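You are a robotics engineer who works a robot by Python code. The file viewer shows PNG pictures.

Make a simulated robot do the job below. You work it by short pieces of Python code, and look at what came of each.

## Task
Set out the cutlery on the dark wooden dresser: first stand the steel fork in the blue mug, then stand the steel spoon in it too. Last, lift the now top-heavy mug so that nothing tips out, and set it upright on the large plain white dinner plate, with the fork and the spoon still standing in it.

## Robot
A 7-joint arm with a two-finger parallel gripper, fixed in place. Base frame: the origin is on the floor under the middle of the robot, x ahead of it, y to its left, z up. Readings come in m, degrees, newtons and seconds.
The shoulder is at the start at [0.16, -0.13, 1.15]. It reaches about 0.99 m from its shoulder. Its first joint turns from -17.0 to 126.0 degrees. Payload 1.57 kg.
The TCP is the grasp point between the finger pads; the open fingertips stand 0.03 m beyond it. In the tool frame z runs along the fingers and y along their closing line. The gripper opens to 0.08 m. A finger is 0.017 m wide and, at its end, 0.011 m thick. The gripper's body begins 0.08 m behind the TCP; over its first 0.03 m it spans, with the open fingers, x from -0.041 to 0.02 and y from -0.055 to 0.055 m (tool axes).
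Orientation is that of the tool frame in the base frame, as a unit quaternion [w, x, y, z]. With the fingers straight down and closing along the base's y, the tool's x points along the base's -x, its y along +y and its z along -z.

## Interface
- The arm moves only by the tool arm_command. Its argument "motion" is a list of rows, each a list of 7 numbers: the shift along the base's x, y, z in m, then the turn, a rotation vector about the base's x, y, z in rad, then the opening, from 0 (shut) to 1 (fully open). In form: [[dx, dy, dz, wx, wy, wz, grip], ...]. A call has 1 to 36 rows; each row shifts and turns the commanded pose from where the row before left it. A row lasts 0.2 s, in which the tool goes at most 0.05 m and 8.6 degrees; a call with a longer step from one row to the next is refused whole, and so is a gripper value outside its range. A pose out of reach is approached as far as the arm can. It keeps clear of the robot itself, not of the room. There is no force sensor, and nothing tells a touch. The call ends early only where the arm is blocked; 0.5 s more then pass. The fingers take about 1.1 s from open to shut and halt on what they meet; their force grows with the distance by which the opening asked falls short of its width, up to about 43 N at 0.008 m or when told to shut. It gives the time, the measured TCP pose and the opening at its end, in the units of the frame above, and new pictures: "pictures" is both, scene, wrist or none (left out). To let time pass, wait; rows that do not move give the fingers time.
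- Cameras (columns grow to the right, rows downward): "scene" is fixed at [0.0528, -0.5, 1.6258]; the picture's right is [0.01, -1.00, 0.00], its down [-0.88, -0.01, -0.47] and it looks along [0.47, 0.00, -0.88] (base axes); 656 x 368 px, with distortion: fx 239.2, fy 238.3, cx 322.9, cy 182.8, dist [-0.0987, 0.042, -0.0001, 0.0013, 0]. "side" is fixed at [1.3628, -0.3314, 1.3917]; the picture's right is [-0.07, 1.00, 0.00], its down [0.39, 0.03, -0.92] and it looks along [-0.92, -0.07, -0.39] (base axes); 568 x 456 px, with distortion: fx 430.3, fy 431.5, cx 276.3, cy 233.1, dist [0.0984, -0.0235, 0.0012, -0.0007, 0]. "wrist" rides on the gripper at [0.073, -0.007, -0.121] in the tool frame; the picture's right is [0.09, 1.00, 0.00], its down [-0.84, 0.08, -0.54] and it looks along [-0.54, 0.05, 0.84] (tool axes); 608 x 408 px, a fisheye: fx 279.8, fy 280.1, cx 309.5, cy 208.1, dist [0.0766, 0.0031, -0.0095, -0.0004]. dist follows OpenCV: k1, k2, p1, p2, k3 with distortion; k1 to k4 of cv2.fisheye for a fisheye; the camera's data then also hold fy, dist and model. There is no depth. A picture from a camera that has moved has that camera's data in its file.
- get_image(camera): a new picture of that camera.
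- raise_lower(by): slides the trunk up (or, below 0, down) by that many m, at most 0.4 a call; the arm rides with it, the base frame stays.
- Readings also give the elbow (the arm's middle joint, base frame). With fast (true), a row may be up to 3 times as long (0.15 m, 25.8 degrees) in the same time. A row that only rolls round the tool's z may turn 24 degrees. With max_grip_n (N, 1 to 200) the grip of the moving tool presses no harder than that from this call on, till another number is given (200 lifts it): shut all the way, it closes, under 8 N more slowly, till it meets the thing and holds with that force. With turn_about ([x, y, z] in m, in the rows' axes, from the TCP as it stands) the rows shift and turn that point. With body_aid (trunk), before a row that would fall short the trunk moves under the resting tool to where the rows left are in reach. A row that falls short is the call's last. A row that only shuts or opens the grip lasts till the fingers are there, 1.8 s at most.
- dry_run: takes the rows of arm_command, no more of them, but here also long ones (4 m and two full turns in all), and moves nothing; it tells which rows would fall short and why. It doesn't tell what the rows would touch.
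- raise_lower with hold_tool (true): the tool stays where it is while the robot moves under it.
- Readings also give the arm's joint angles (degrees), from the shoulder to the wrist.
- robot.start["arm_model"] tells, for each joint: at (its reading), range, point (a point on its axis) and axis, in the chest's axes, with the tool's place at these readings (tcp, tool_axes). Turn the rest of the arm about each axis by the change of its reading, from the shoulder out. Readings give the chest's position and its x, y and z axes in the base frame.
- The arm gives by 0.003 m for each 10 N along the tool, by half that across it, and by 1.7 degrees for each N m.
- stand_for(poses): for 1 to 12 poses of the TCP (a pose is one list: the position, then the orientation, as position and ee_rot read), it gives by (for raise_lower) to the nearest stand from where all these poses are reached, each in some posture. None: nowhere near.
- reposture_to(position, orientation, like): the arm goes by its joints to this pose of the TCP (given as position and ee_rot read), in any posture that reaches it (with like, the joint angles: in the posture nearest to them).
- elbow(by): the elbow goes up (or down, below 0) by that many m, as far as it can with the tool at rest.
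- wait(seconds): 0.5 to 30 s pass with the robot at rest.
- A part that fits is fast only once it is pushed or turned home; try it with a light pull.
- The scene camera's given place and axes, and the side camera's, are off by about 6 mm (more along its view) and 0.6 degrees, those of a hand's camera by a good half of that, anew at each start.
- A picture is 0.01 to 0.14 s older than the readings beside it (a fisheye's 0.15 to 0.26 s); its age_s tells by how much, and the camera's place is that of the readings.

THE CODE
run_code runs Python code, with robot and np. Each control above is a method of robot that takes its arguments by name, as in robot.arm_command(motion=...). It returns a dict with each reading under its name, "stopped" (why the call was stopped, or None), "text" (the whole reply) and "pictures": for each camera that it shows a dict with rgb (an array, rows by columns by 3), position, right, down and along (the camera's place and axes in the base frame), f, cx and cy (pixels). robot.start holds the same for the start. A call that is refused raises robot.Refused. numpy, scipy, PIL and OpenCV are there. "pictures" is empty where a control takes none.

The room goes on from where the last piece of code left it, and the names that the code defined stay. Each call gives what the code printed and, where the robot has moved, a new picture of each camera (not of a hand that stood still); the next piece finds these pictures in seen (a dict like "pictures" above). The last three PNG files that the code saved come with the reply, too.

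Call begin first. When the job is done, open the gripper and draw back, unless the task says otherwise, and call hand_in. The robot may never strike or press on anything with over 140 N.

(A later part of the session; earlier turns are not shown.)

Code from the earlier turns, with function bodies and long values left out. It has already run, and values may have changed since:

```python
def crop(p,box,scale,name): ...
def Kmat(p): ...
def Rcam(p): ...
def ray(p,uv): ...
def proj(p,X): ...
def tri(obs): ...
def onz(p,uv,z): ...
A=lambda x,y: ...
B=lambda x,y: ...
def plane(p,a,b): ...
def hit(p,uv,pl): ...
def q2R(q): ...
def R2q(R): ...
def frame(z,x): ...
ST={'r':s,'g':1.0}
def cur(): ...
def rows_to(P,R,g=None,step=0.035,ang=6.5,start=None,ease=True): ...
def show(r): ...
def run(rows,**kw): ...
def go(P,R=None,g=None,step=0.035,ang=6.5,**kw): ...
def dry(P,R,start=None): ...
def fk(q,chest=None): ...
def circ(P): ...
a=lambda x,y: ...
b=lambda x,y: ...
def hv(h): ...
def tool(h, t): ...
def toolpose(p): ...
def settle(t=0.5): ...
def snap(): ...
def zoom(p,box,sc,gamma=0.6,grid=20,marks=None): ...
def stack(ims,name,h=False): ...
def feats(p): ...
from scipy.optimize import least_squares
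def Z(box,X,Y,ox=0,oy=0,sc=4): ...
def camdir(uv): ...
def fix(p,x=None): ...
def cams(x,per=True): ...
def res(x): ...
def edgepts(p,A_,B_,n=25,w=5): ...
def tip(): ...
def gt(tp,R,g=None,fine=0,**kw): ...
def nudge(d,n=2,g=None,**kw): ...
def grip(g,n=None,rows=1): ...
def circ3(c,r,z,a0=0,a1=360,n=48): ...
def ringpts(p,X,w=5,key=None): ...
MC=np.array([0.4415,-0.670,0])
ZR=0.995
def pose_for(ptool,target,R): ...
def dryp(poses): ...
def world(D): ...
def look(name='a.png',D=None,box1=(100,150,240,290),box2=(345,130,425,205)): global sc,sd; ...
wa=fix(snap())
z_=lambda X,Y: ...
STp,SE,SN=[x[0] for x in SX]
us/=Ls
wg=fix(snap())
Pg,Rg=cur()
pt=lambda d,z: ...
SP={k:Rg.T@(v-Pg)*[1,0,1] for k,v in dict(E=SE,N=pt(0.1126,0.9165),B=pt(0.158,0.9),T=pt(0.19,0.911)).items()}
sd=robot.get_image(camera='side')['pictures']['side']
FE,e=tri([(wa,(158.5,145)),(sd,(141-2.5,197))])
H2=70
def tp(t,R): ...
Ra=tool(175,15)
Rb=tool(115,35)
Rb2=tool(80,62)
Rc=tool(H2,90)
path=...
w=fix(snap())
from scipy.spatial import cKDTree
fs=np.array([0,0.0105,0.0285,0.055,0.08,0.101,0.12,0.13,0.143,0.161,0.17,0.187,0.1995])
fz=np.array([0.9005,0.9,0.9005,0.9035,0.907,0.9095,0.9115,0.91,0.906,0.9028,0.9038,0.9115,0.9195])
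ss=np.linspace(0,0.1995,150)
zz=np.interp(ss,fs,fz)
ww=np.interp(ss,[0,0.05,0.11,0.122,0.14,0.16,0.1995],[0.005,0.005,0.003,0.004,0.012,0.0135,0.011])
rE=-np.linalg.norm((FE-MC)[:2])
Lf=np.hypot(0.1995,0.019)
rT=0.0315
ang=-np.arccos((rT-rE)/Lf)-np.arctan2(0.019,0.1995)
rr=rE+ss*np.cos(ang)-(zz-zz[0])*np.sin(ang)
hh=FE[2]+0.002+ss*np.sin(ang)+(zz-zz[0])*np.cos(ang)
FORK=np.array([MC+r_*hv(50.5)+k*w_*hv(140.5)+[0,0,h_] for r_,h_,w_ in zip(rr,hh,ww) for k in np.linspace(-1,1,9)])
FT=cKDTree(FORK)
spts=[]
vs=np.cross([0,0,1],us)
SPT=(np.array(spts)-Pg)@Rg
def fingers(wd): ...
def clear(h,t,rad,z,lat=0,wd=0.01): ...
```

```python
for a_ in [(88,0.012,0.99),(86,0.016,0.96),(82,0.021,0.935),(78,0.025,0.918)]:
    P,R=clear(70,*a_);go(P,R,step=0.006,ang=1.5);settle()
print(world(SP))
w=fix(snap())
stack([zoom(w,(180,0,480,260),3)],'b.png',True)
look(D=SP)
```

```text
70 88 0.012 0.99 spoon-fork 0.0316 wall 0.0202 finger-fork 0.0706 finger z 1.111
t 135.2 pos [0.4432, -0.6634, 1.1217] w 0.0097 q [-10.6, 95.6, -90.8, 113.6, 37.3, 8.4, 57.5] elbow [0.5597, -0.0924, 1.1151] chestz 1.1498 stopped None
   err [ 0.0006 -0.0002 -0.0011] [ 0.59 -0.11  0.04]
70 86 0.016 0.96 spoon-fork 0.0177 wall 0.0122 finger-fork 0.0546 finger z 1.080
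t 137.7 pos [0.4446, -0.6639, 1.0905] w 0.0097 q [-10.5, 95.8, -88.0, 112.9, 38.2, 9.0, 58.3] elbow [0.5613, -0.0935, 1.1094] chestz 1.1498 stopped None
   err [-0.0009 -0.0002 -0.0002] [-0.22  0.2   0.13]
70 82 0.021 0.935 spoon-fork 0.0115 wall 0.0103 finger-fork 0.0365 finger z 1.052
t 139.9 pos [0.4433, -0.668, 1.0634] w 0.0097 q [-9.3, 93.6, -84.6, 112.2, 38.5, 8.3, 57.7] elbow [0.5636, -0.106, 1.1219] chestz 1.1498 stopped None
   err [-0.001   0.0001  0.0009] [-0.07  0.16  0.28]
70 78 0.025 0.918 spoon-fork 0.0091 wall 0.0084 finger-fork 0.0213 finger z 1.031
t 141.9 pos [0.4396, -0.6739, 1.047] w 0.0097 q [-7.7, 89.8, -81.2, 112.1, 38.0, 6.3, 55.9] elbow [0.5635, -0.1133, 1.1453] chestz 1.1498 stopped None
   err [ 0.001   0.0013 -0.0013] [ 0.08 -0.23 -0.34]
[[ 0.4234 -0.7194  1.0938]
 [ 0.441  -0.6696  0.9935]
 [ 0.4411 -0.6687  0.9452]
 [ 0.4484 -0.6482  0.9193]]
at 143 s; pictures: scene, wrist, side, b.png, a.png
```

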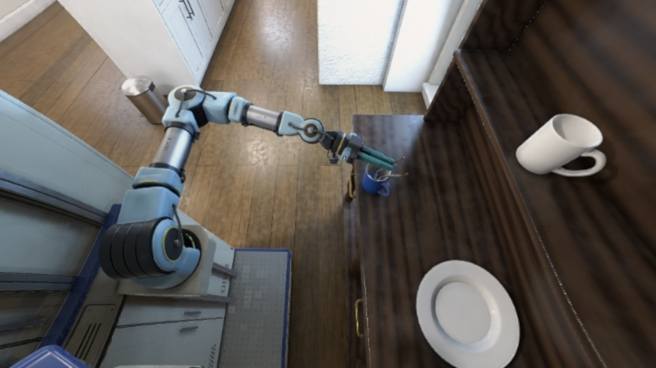

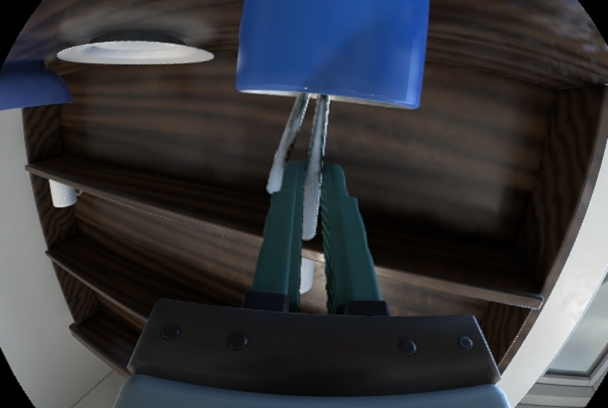

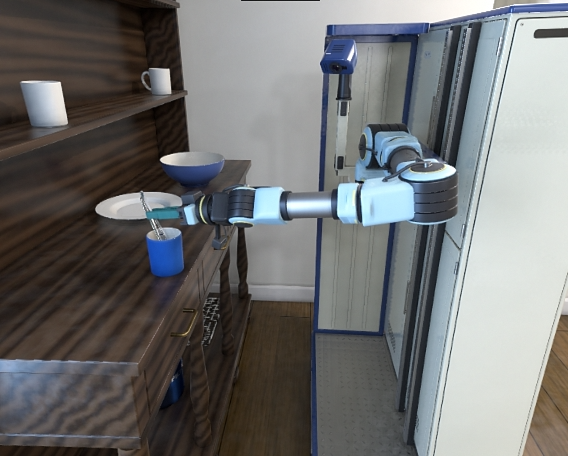

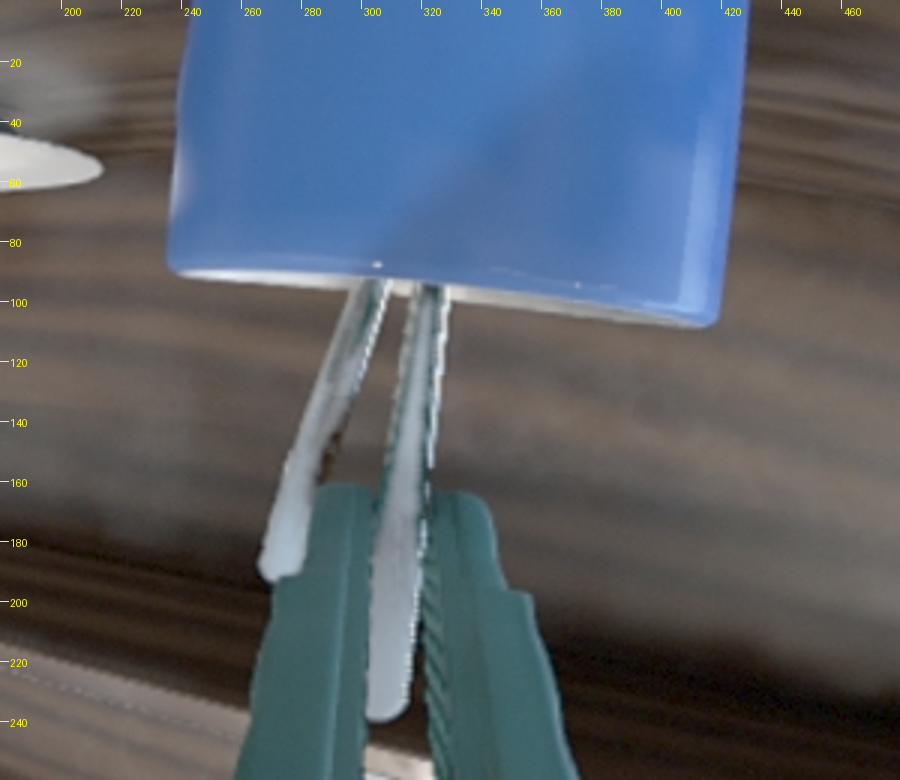

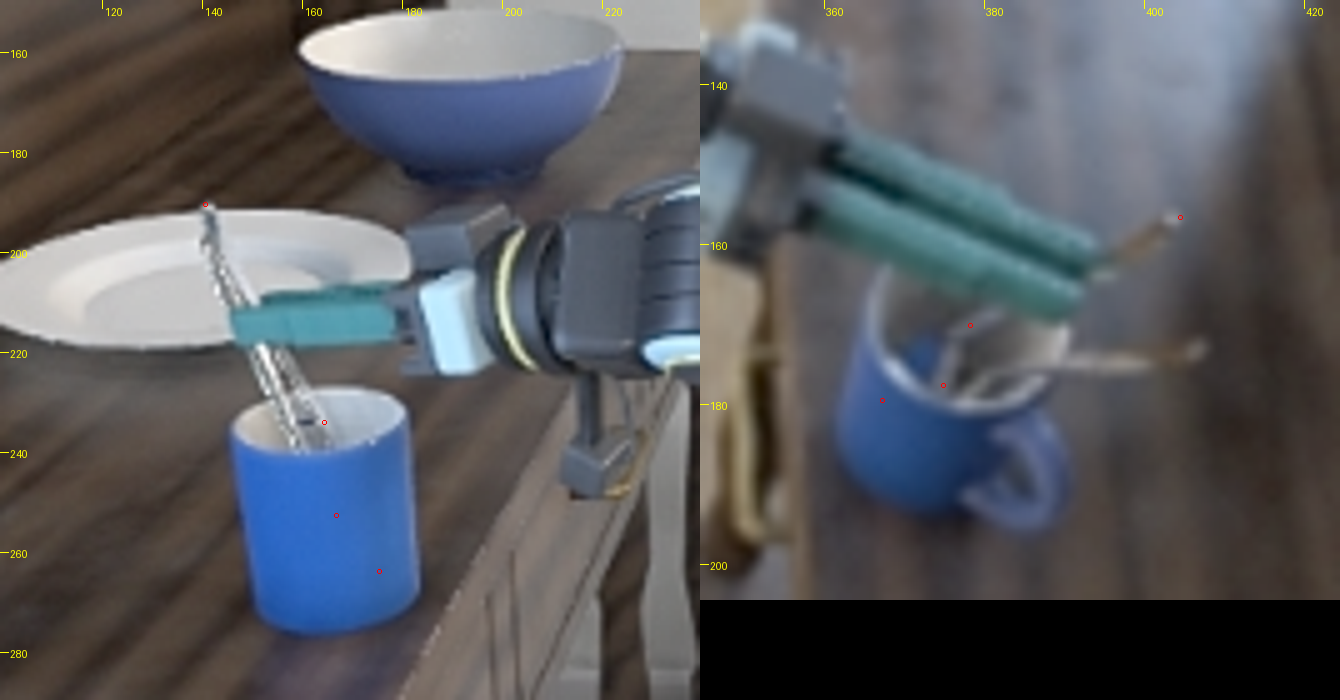

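```python
P,R=clear(70,74,0.027,0.9105,wd=0.02);go(P,R,step=0.003,ang=1);settle()
print(world(SP))
w1=fix(snap())
ST['g']=0.10
grip(0.24,rows=3)
w=fix(snap());stack([zoom(w1,(220,0,460,260),2.5),zoom(w,(220,0,460,260),2.5)],'b.png',True)
look()
```

```text
70 74 0.027 0.9105 spoon-fork 0.0038 wall 0.0075 finger-fork 0.0092 finger z 1.020
t 144.6 pos [0.4375, -0.6772, 1.0348] w 0.0097 q [-5.8, 85.5, -78.3, 111.3, 37.1, 5.8, 54.1] elbow [0.5654, -0.1292, 1.1754] chestz 1.1498 stopped None
   err [ 0.0007 -0.0018  0.0012] [ 0.   -0.1  -0.25]
[[ 0.42   -0.7258  1.0778]
 [ 0.4403 -0.6692  0.9817]
 [ 0.4417 -0.665   0.9336]
 [ 0.4497 -0.6428  0.9093]]
width 0.0188 tip [ 0.4286 -0.7063  1.0269] None
at 148 s; pictures: scene, wrist, side, b.png, a.png
```

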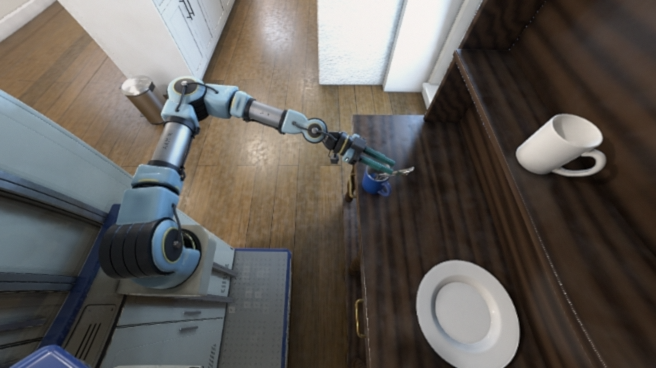

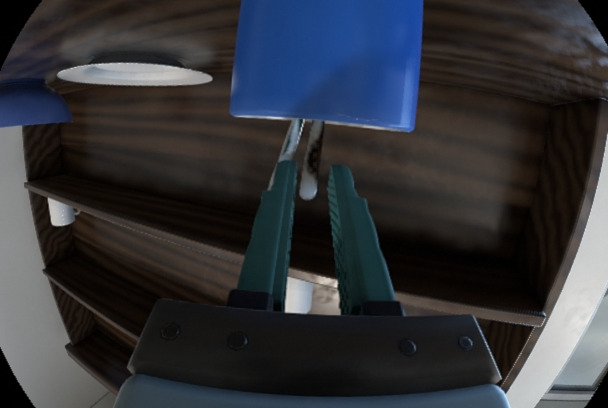

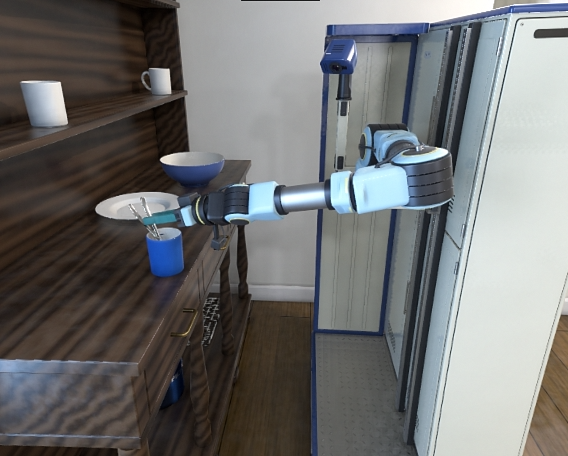

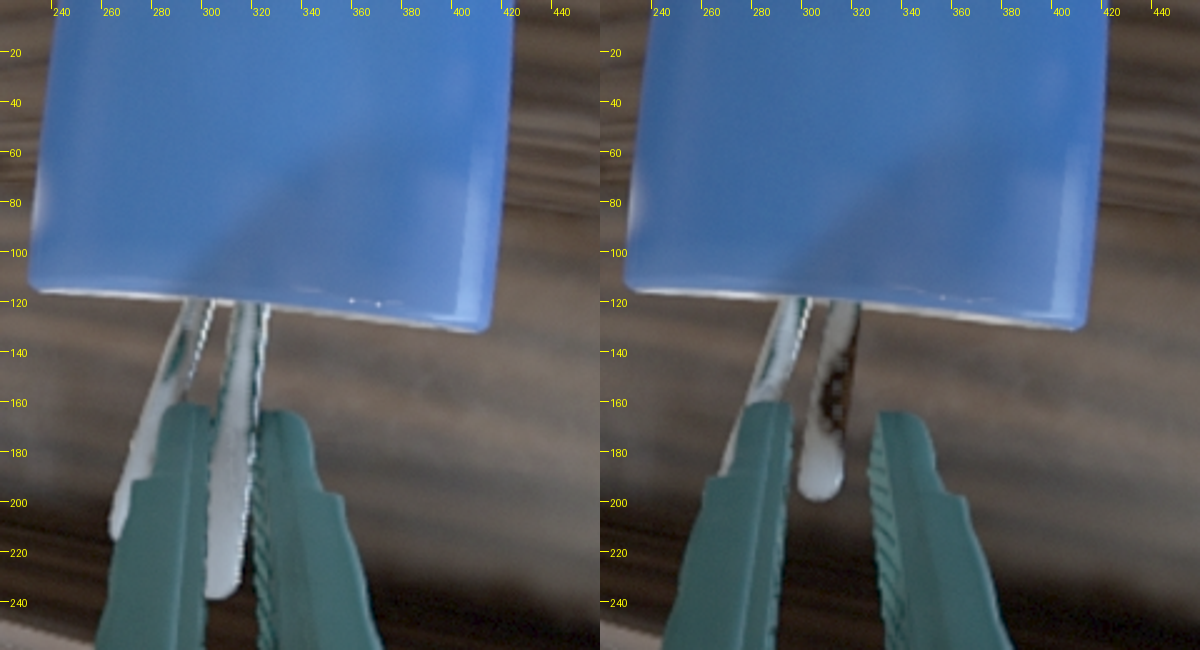

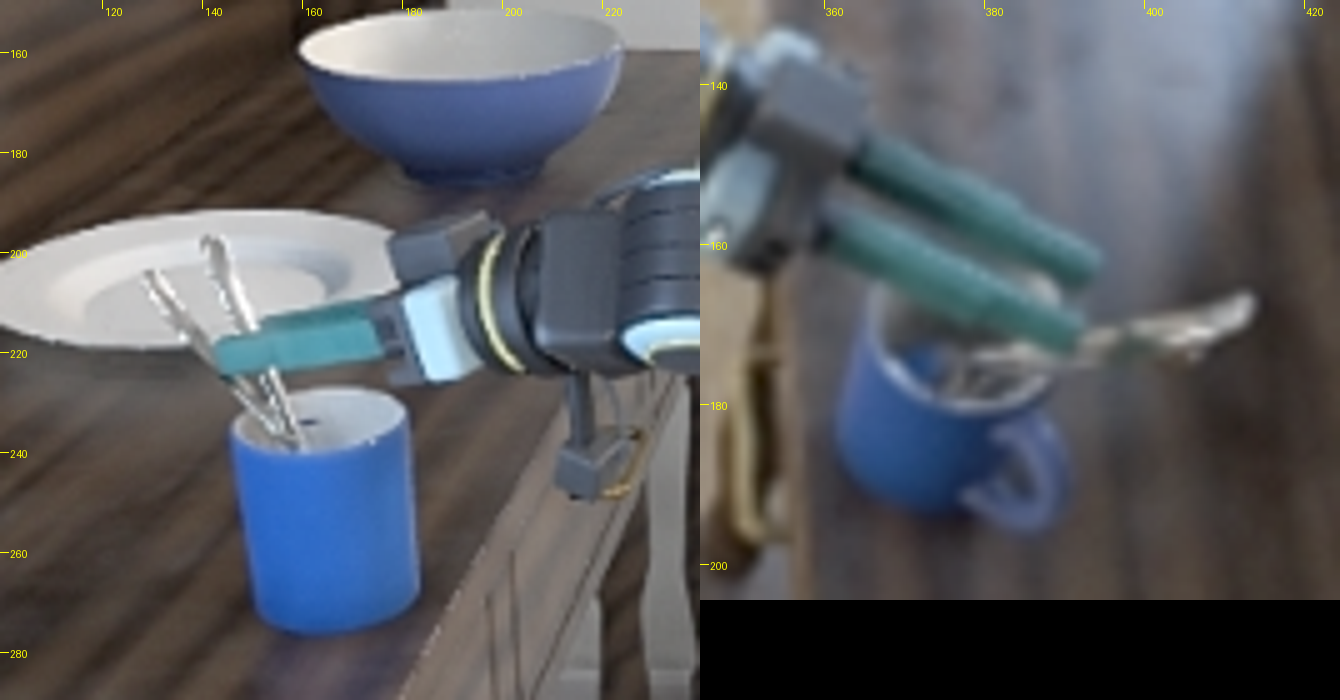

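```python
P,R=cur()
go(P-0.04*R[:,2]+[0,0,0.025],R,step=0.012);settle()
gt([0.47,-0.66,1.13],tool(80,45),g=0.35)
gt([0.47,-0.70,1.115],tool(120,0))
wb=fix(snap())
zoom(wb,(140,0,420,200),4,marks=proj(wb,circ3(MC,0.0395,ZR,n=24))).save('a.png')
look('b.png')
```

```text
t 149.7 pos [0.45, -0.6419, 1.0728] w 0.0188 q [-11.8, 82.8, -82.0, 114.8, 35.6, 9.4, 53.0] elbow [0.5582, -0.086, 1.1993] chestz 1.1499 stopped None
   err [ 0.0014 -0.0011 -0.0017] [0. 0. 0.]
t 152.2 pos [0.4741, -0.6395, 1.1495] w 0.0276 q [-3.9, 44.9, -73.3, 107.1, 23.8, 23.8, 31.4] elbow [0.4542, -0.148, 1.4299] chestz 1.1499 stopped None
   tip [ 0.4705 -0.6605  1.1282] err [-0.0005  0.0005  0.0018] [ 0.07 -0.1  -0.04]
t 155.3 pos [0.4708, -0.6991, 1.1462] w 0.0276 q [42.1, 45.6, -38.2, 64.4, 26.6, 78.2, -16.6] elbow [0.3741, -0.355, 1.4102] chestz 1.1502 stopped None
   tip [ 0.4704 -0.699   1.1162] err [-0.0005 -0.0009 -0.0012] [-0.11 -0.2   0.41]
at 156 s; pictures: scene, wrist, side, a.png, b.png
```

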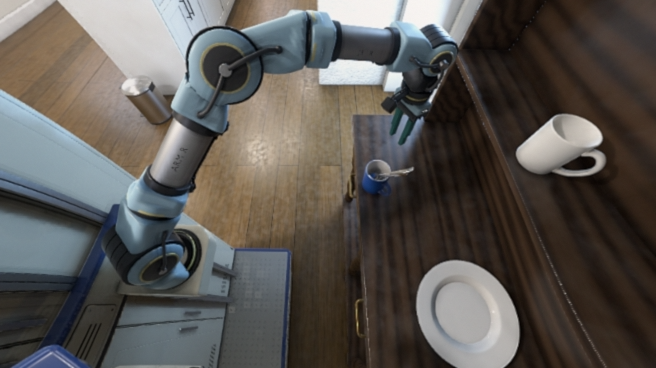

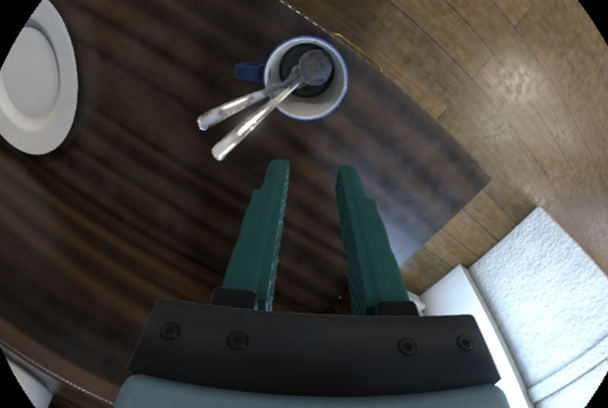

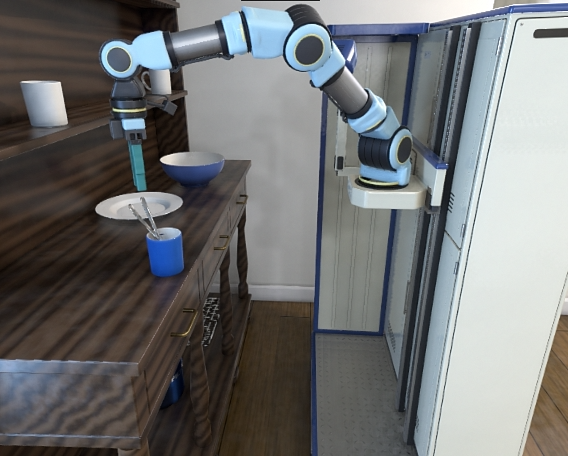

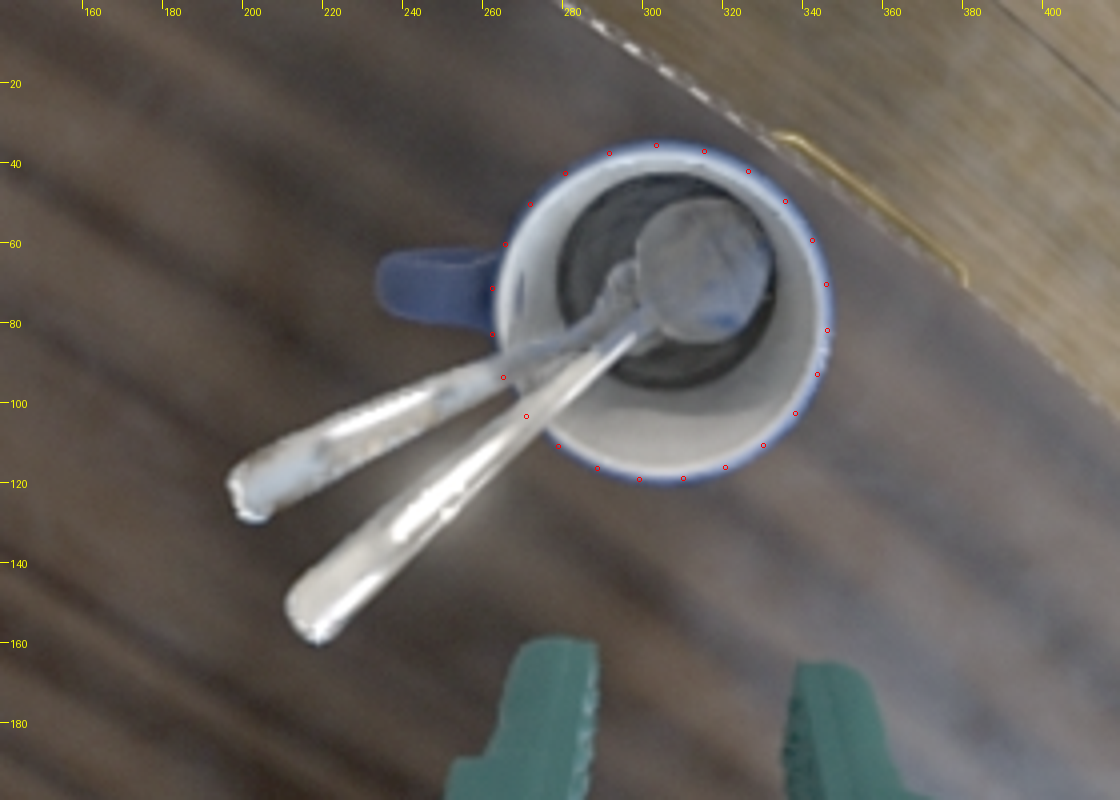

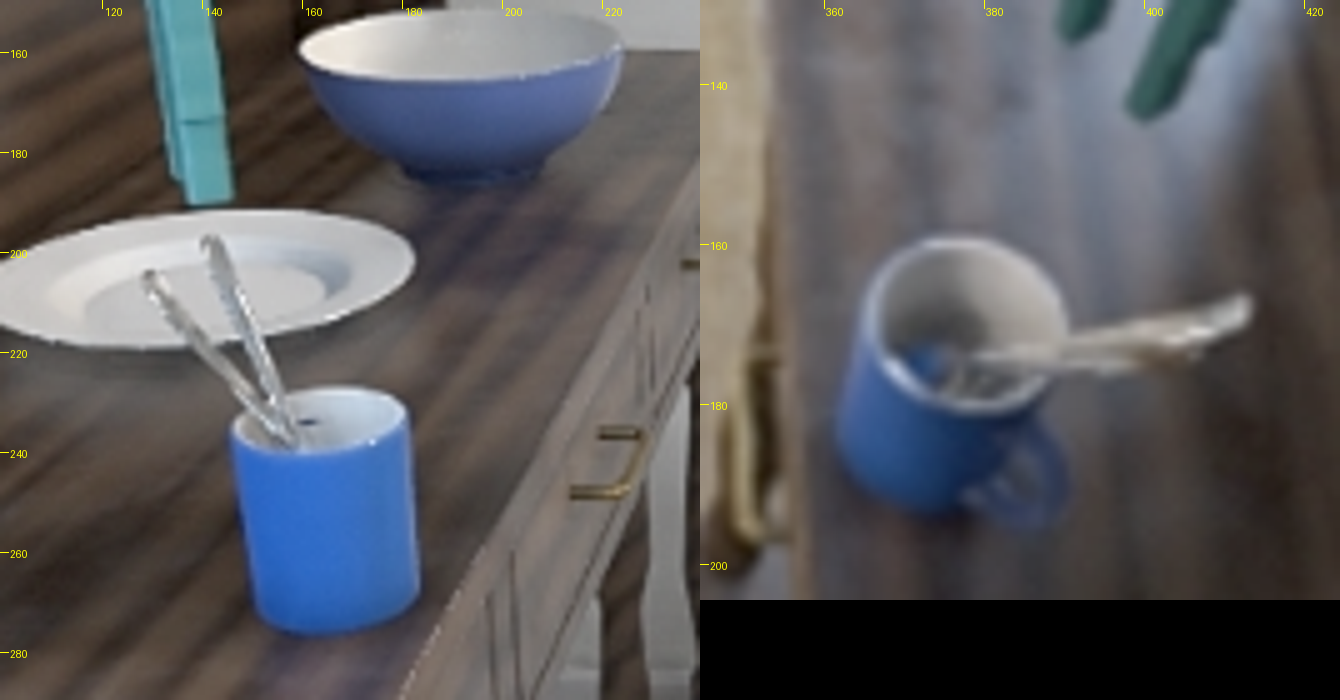

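```python
R1=tool(105,20);R2=tool(85,25)
path=[(tp([0.22,-0.74,1.11],R1),R1),(tp([0.12,-0.82,1.04],tool(90,25)),tool(90,25)),(tp([0.05,-0.88,0.99],R2),R2)]
dryp(path)
PV=[]
for P,R in path[:2]:
    go(P,R,step=0.03);PV.append(fix(snap()))
stack([zoom(p,(0,0,608,408),1.5,gamma=0.8,grid=40) for p in PV],'a.png')
```

```text
12 every row is in reach
t 158.9 pos [0.2179, -0.7317, 1.1383] w 0.0276 q [56.7, 29.6, -40.7, 96.5, 35.1, 45.3, -37.4] elbow [0.2631, -0.3321, 1.4859] chestz 1.1501 stopped None
   err [-0.0006  0.0016 -0.0001] [-0.13  0.09 -0.28]
t 161.5 pos [0.1199, -0.8059, 1.0651] w 0.0276 q [69.3, 41.8, -37.8, 90.1, 46.6, 36.6, -37.9] elbow [0.2402, -0.4115, 1.4293] chestz 1.1497 stopped None
   err [ 0.0001 -0.0014  0.0021] [-0.01 -0.02 -0.08]
at 162 s; pictures: scene, wrist, side, a.png
```

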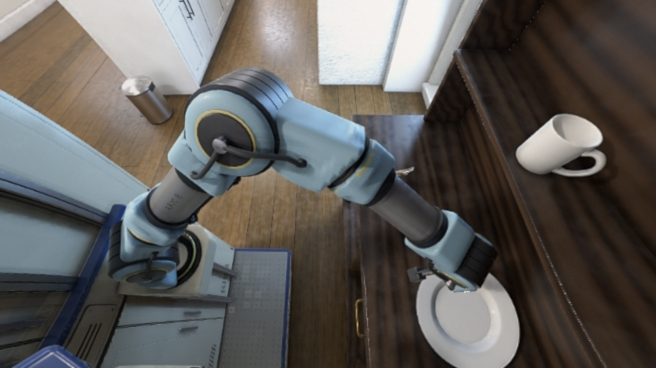

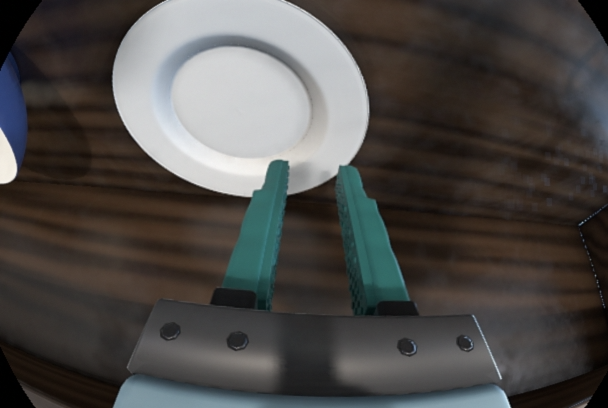

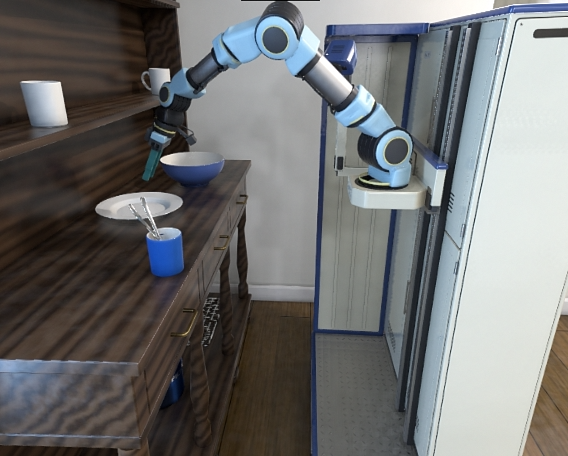

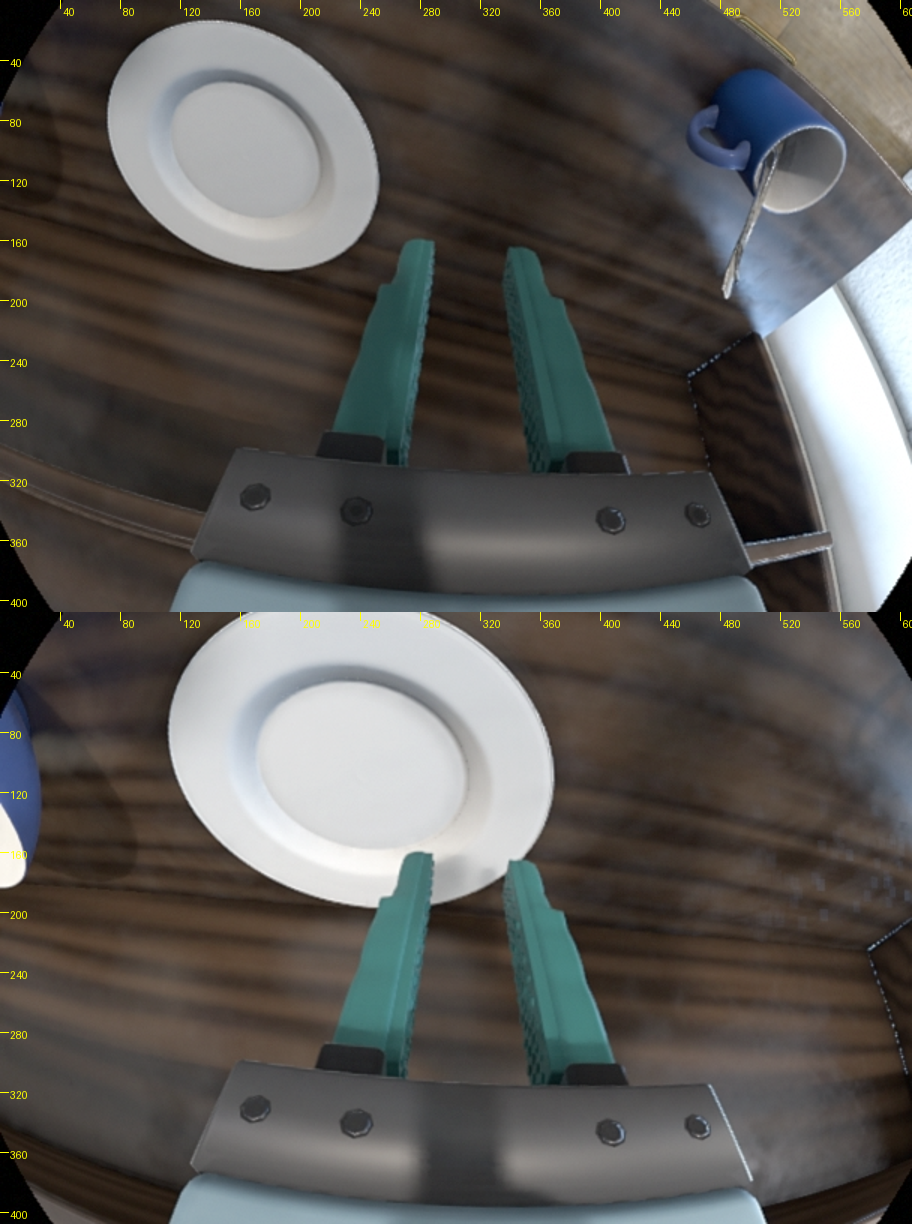

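```python
go(*path[2],step=0.02);PV.append(fix(snap()))
def fitring(views,c,r,z,w=5):
    x=np.array([c[0],c[1],r,z])
    for it in range(3):
        obs=[(p,ringpts(p,circ3(x[:2],x[2],x[3],n=72),w if it==0 else 3,key=lambda im:im.mean(2))) for p in views]
        rays=[[ray(p,u_) for u_ in o] for p,o in obs];O=np.array([a[0] for r_ in rays for a in r_]);D=np.array([a[1] for r_ in rays for a in r_])
        f=lambda x:(np.linalg.norm((O+D*((x[3]-O[:,2])/D[:,2])[:,None])[:,:2]-x[:2],axis=1)-x[2])*1000
        so=least_squares(f,x,loss='cauchy',f_scale=0.7,x_scale=0.01);x=so.x
    return x,np.median(abs(so.fun))
xo,e=fitring(PV,(0.03,-0.889),0.137,0.92,8);print('outer',xo,e)
xi,e=fitring(PV,xo[:2],0.074,0.906,5);print('inner',xi,e)
stack([zoom(p,(60,0,500,220),2.5,gamma=1.3,marks=proj(p,np.r_[circ3(xi[:2],xi[2],xi[3],n=24),circ3(xo[:2],xo[2],xo[3],n=24)])) for p in PV],'a.png')
print(fk(ST['r']['joint angles'])[2])
```

```text
t 164.0 pos [0.0505, -0.8683, 1.0182] w 0.0276 q [79.5, 54.4, -36.3, 73.4, 48.3, 40.9, -33.8] elbow [0.198, -0.474, 1.3575] chestz 1.1497 stopped None
   err [ 0.0006  0.0009 -0.001 ] [-0.3   0.31  0.08]
outer [ 0.0408 -0.8826  0.136   0.9239] 0.427042868368005
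inner [ 0.0418 -0.8789  0.0753  0.9085] 0.5210142334133722
[[ 0.1599 -0.131   1.0501]
 [ 0.1599 -0.1311  1.1501]
 [ 0.1779 -0.2275  1.2206]
 [ 0.2006 -0.475   1.3595]
 [ 0.1624 -0.587   1.3357]
 [ 0.0577 -0.7751  1.2233]
 [ 0.0555 -0.8045  1.1598]]
at 165 s; pictures: scene, wrist, side, a.png
```

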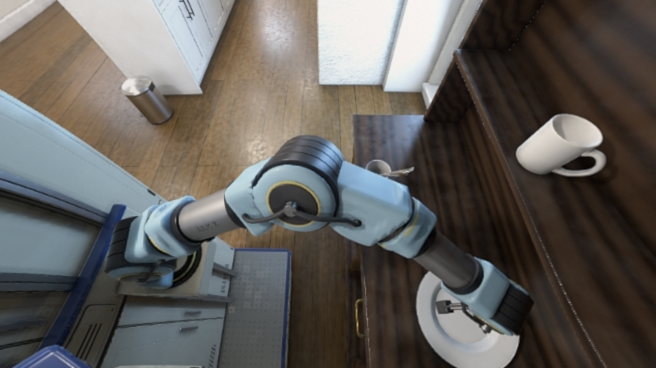

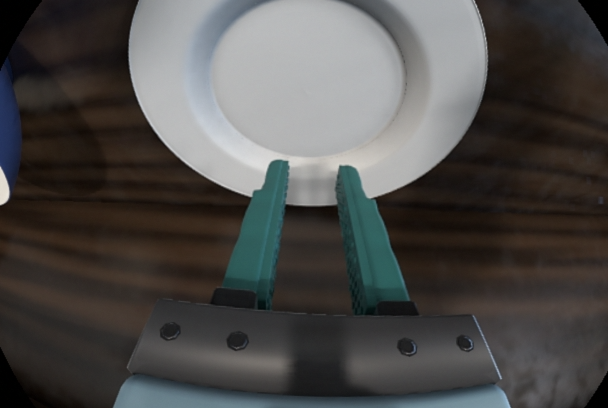

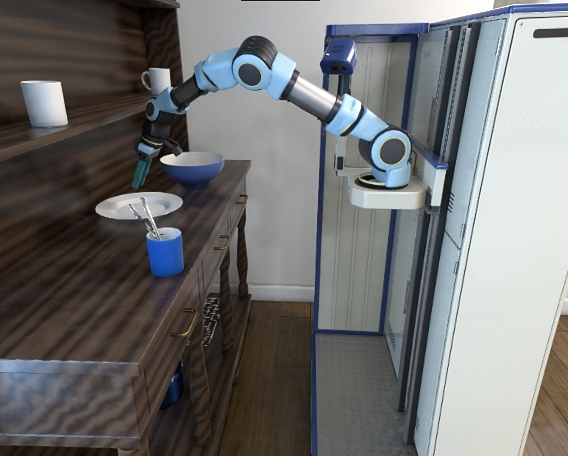

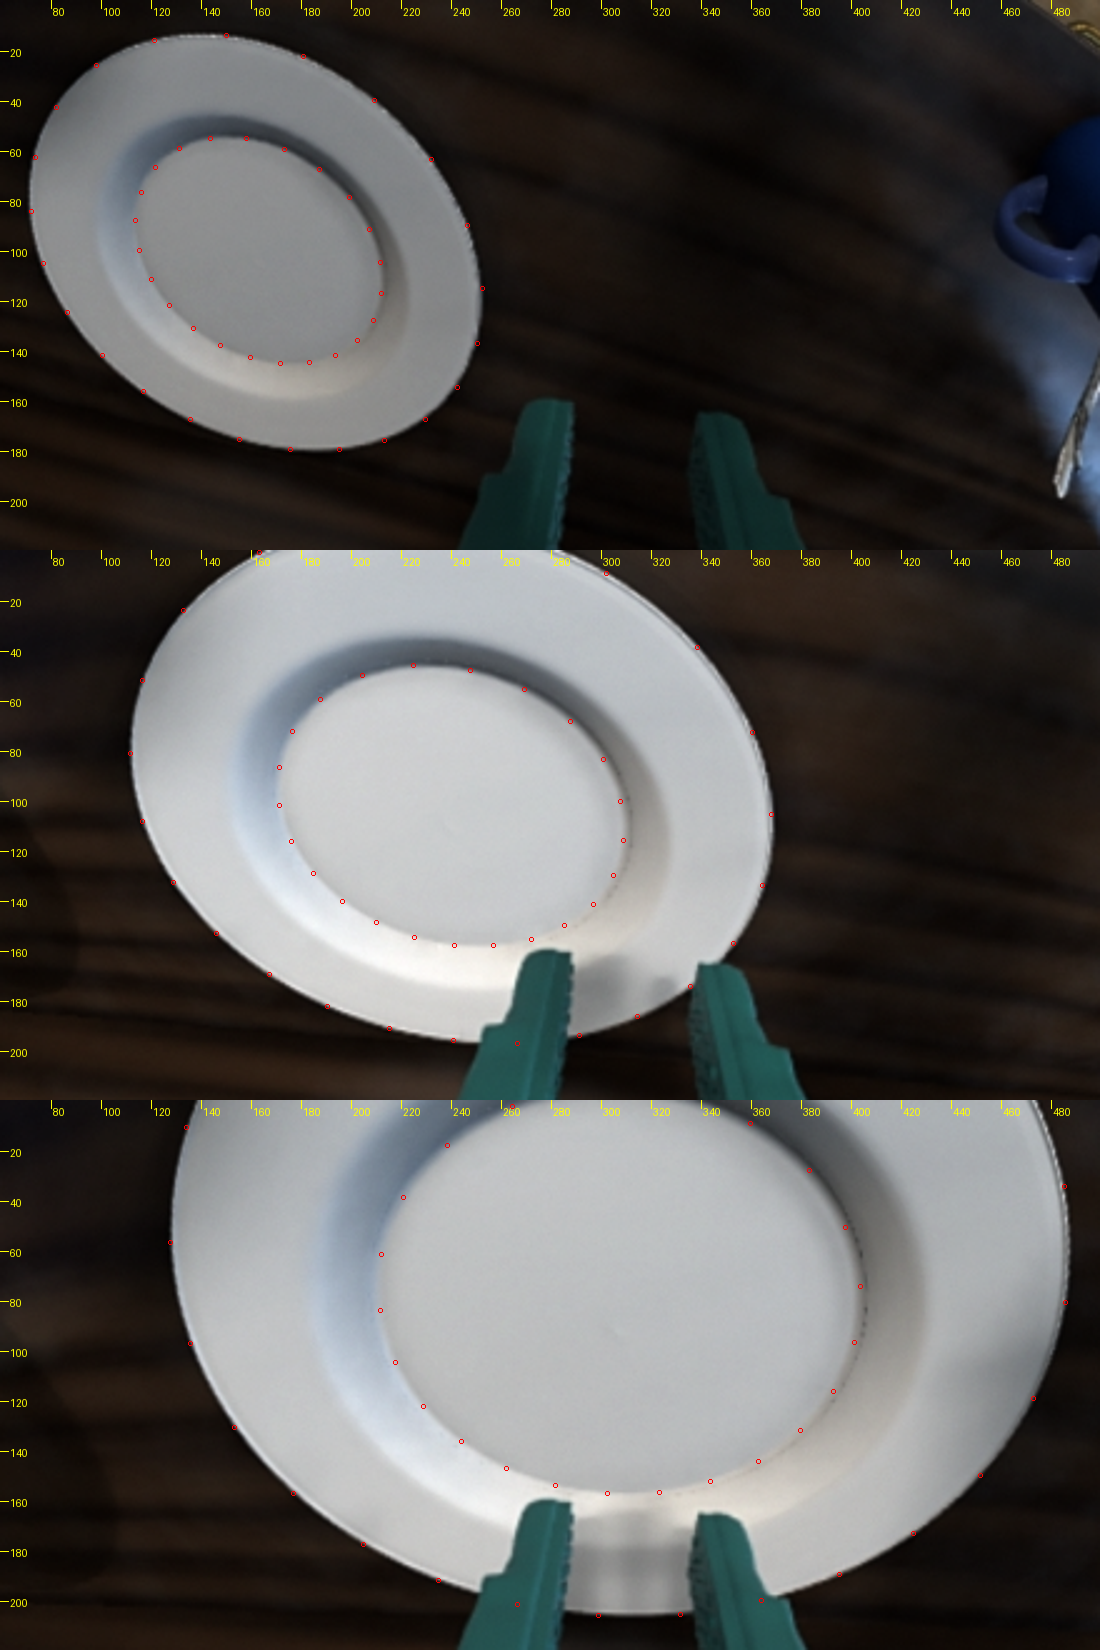

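```python
PC=np.array([0.041,-0.881,0])
PHI=45;Rm=tool(PHI+90,20)
Gm=MC+0.0355*hv(PHI)-0.0064*hv(PHI+90)+[0,0,ZR-0.035];print(Gm)
path=[(tp([0.10,-0.79,1.04],tool(95,25)),tool(95,25)),(tp([0.28,-0.64,1.11],tool(120,20)),tool(120,20)),(tp([Gm[0],Gm[1]+0.01,1.10],Rm),Rm)]
dryp(path)
for P,R in path: go(P,R,step=0.03,g=0.29);settle()
gt([Gm[0],Gm[1],1.012],Rm,step=0.012)
w=fix(snap())
zoom(w,(140,0,460,260),3.5,marks=proj(w,circ3(MC,0.0395,ZR,n=36))).save('a.png')
look('b.png')
```

```text
[ 0.4711 -0.6494  0.96  ]
12 every row is in reach
t 166.2 pos [0.0988, -0.7799, 1.0678] w 0.0225 q [73.5, 37.5, -34.0, 95.7, 47.8, 34.5, -48.2] elbow [0.2149, -0.3961, 1.4496] chestz 1.1504 stopped None
   err [ 0.0001  0.0025 -0.0006] [0.42 0.01 0.11]
t 169.4 pos [0.2745, -0.6304, 1.1398] w 0.0225 q [49.1, 15.7, -36.3, 113.5, 27.9, 38.2, -42.8] elbow [0.2352, -0.2494, 1.5267] chestz 1.149 stopped None
   err [ 0.0004 -0.0007 -0.0016] [-0.09 -0.02 -0.21]
t 172.7 pos [0.4636, -0.6317, 1.1268] w 0.0225 q [38.7, 25.6, -29.1, 100.7, 28.4, 40.7, -37.3] elbow [0.3073, -0.2719, 1.5006] chestz 1.1493 stopped None
   err [ 0.0003 -0.0005  0.0014] [-0.28 -0.18  0.1 ]
t 175.5 pos [0.4647, -0.6415, 1.0413] w 0.0225 q [44.1, 32.4, -22.9, 104.3, 36.9, 30.3, -46.2] elbow [0.3252, -0.3111, 1.4708] chestz 1.1487 stopped None
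   tip [ 0.4719 -0.6488  1.0135] err [-0.0007 -0.0008 -0.0014] [0.26 0.23 0.16]
at 177 s; pictures: scene, wrist, side, a.png, b.png
```

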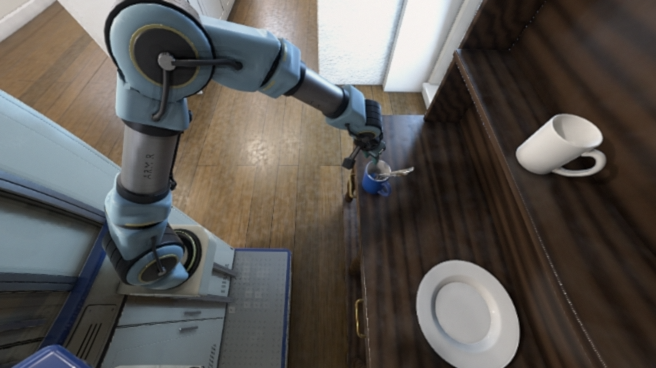

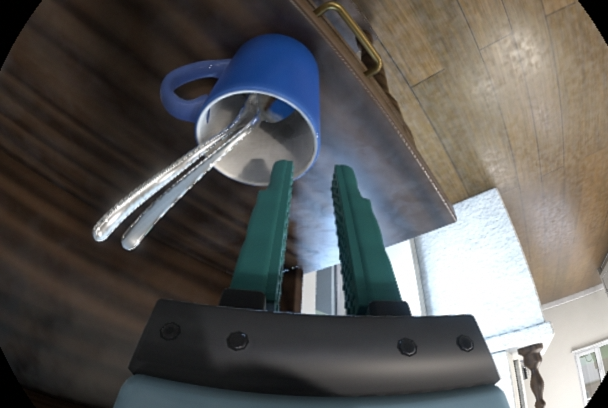

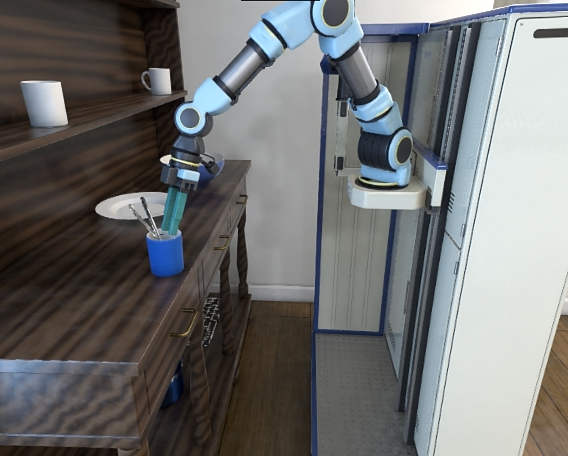

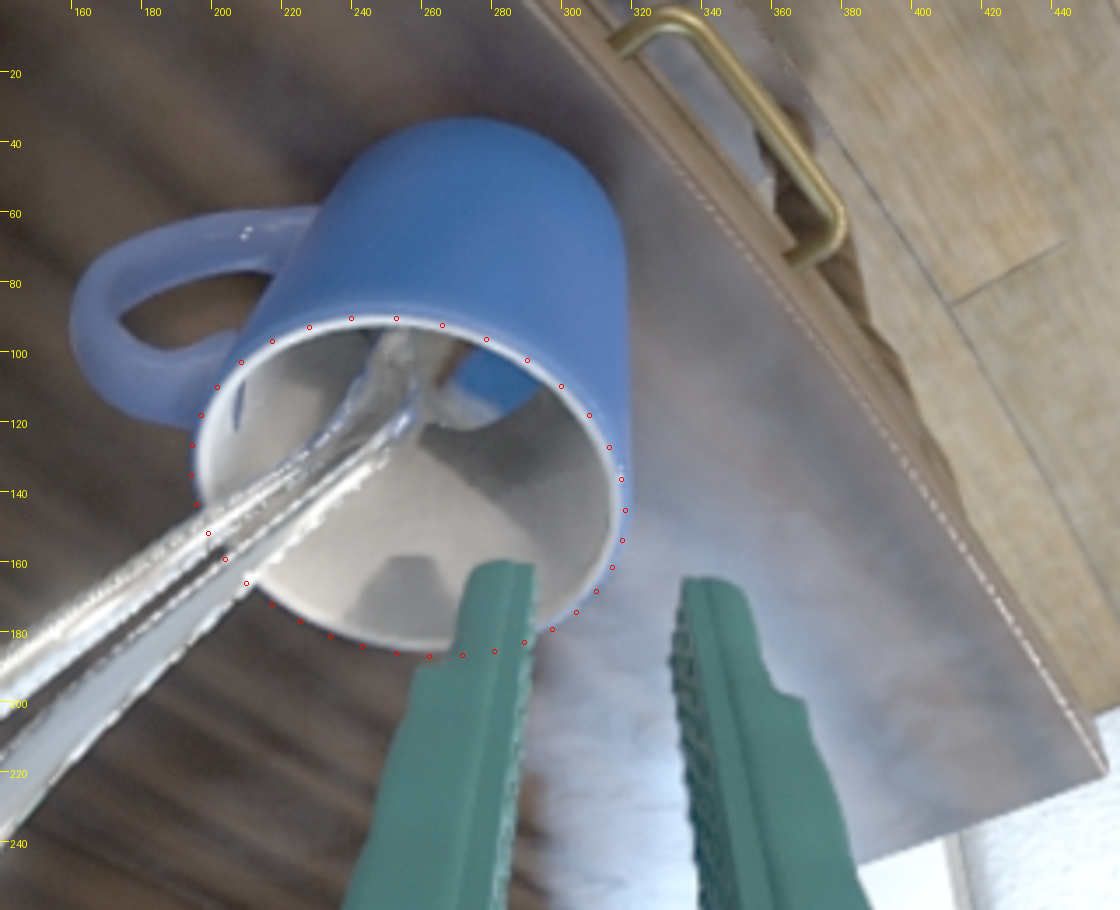

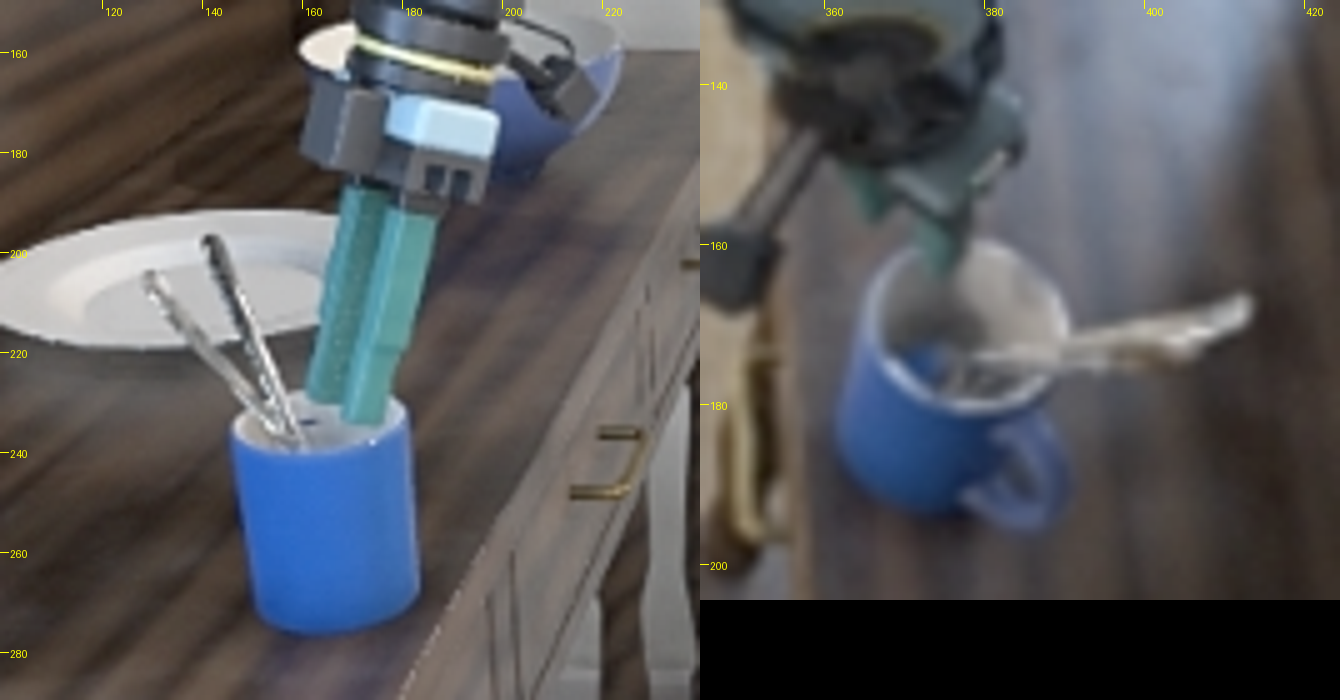

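```python
MC=np.array([0.4418,-0.6695,0])
Gm=MC+0.0358*hv(PHI)-0.0064*hv(PHI+90)+[0,0,0.959]
gt([Gm[0],Gm[1],0.985],Rm,step=0.005)
gt(Gm,Rm,step=0.005)
d=tip()-Gm;print(d@hv(PHI),d@hv(PHI+90),d[2])
wm0=fix(snap())
zoom(wm0,(100,40,420,300),3.5,marks=proj(wm0,circ3(MC,0.0395,ZR-0.001,n=36))).save('a.png')
```

```text
t 178.5 pos [0.4646, -0.641, 1.0128] w 0.0225 q [46.2, 34.8, -20.3, 105.0, 38.6, 27.6, -48.6] elbow [0.3321, -0.3273, 1.4579] chestz 1.1487 stopped None
   tip [ 0.4717 -0.6483  0.9847] err [-0.0001 -0.0004  0.0003] [-0.09 -0.14 -0.09]
t 180.9 pos [0.4626, -0.6421, 0.986] w 0.0225 q [48.4, 37.1, -17.4, 105.6, 40.6, 24.4, -51.1] elbow [0.331, -0.343, 1.4495] chestz 1.1487 stopped None
   tip [ 0.4698 -0.6494  0.958 ] err [0.0018 0.0007 0.001 ] [-0.09 -0.14 -0.09]
-0.0017868899027519544 0.0008167915453177222 -0.0010202013185696135
at 182 s; pictures: scene, wrist, side, a.png
```

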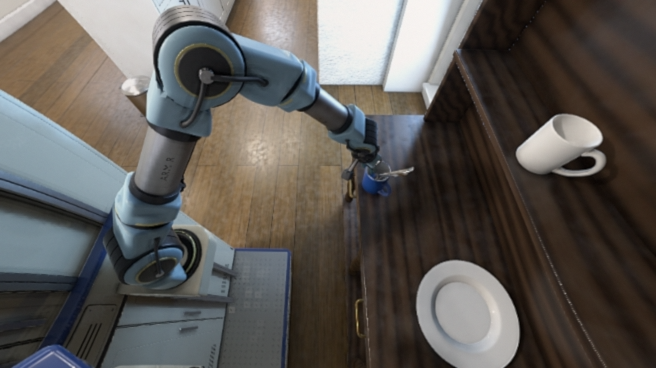

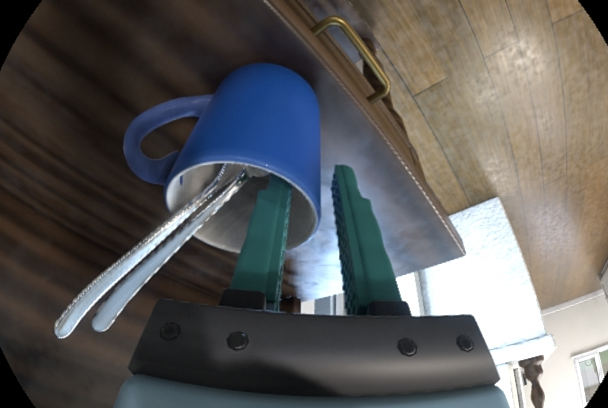

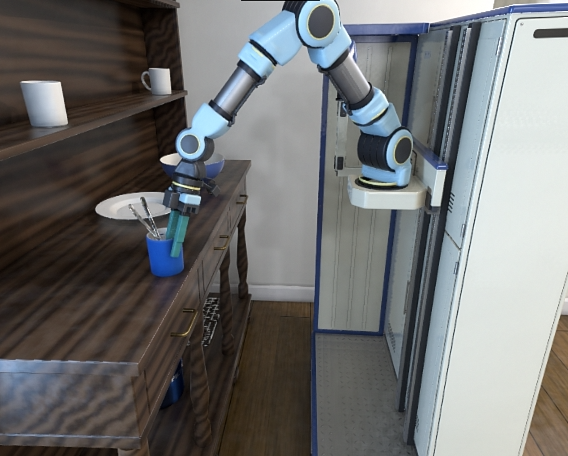

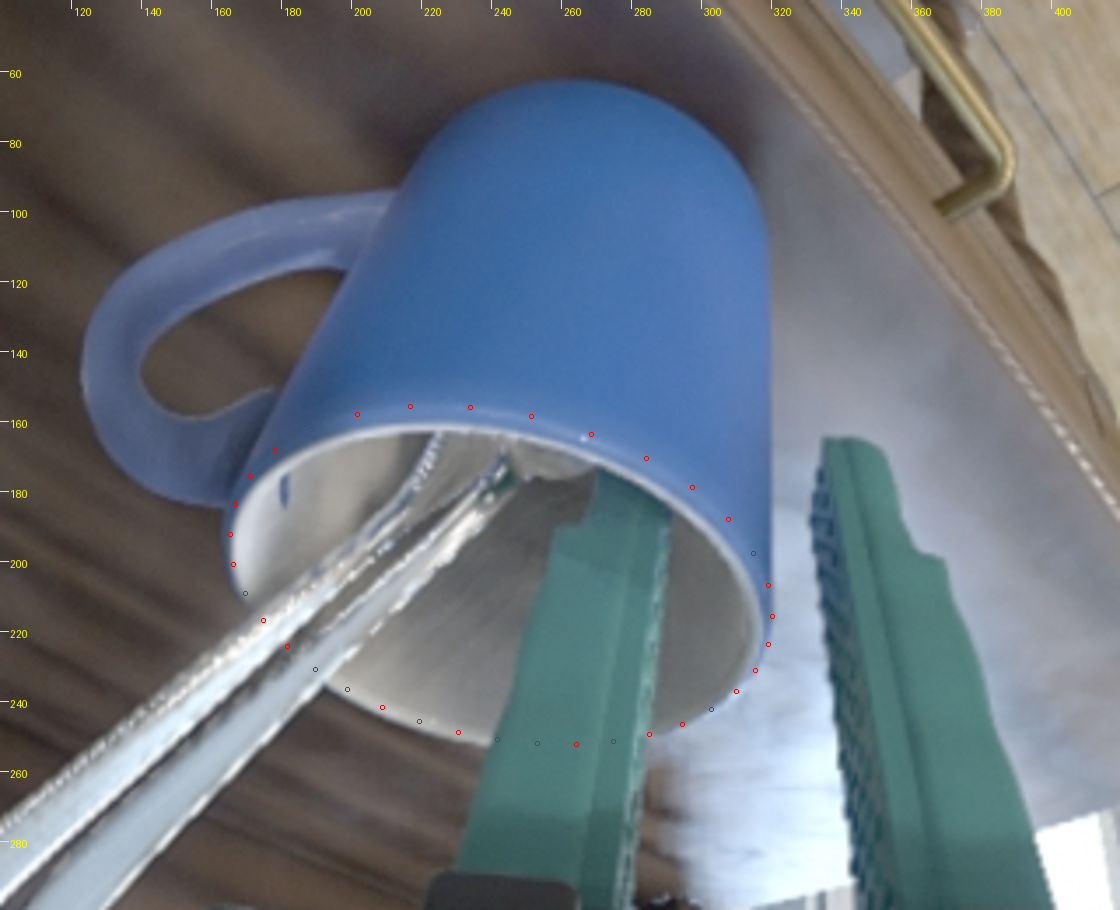

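```python
print(nudge(0.0015*hv(PHI)))
grip(0.0,40,rows=8)
wm1=fix(snap());Pm,Rmm=cur()
print(nudge([0,0,0.015],n=8),ST['r']['width'])
settle(1.0)
wm2=fix(snap())
stack([zoom(p,(40,40,400,350),1.8) for p in (wm1,wm2)],'a.png',True)
look('b.png')
```

```text
[ 0.4709 -0.6485  0.9568]
width 0.0073 tip [ 0.4713 -0.6486  0.9565] None
[ 0.4721 -0.6475  0.9722] 0.0072
at 191 s; pictures: scene, wrist, side, a.png, b.png
```

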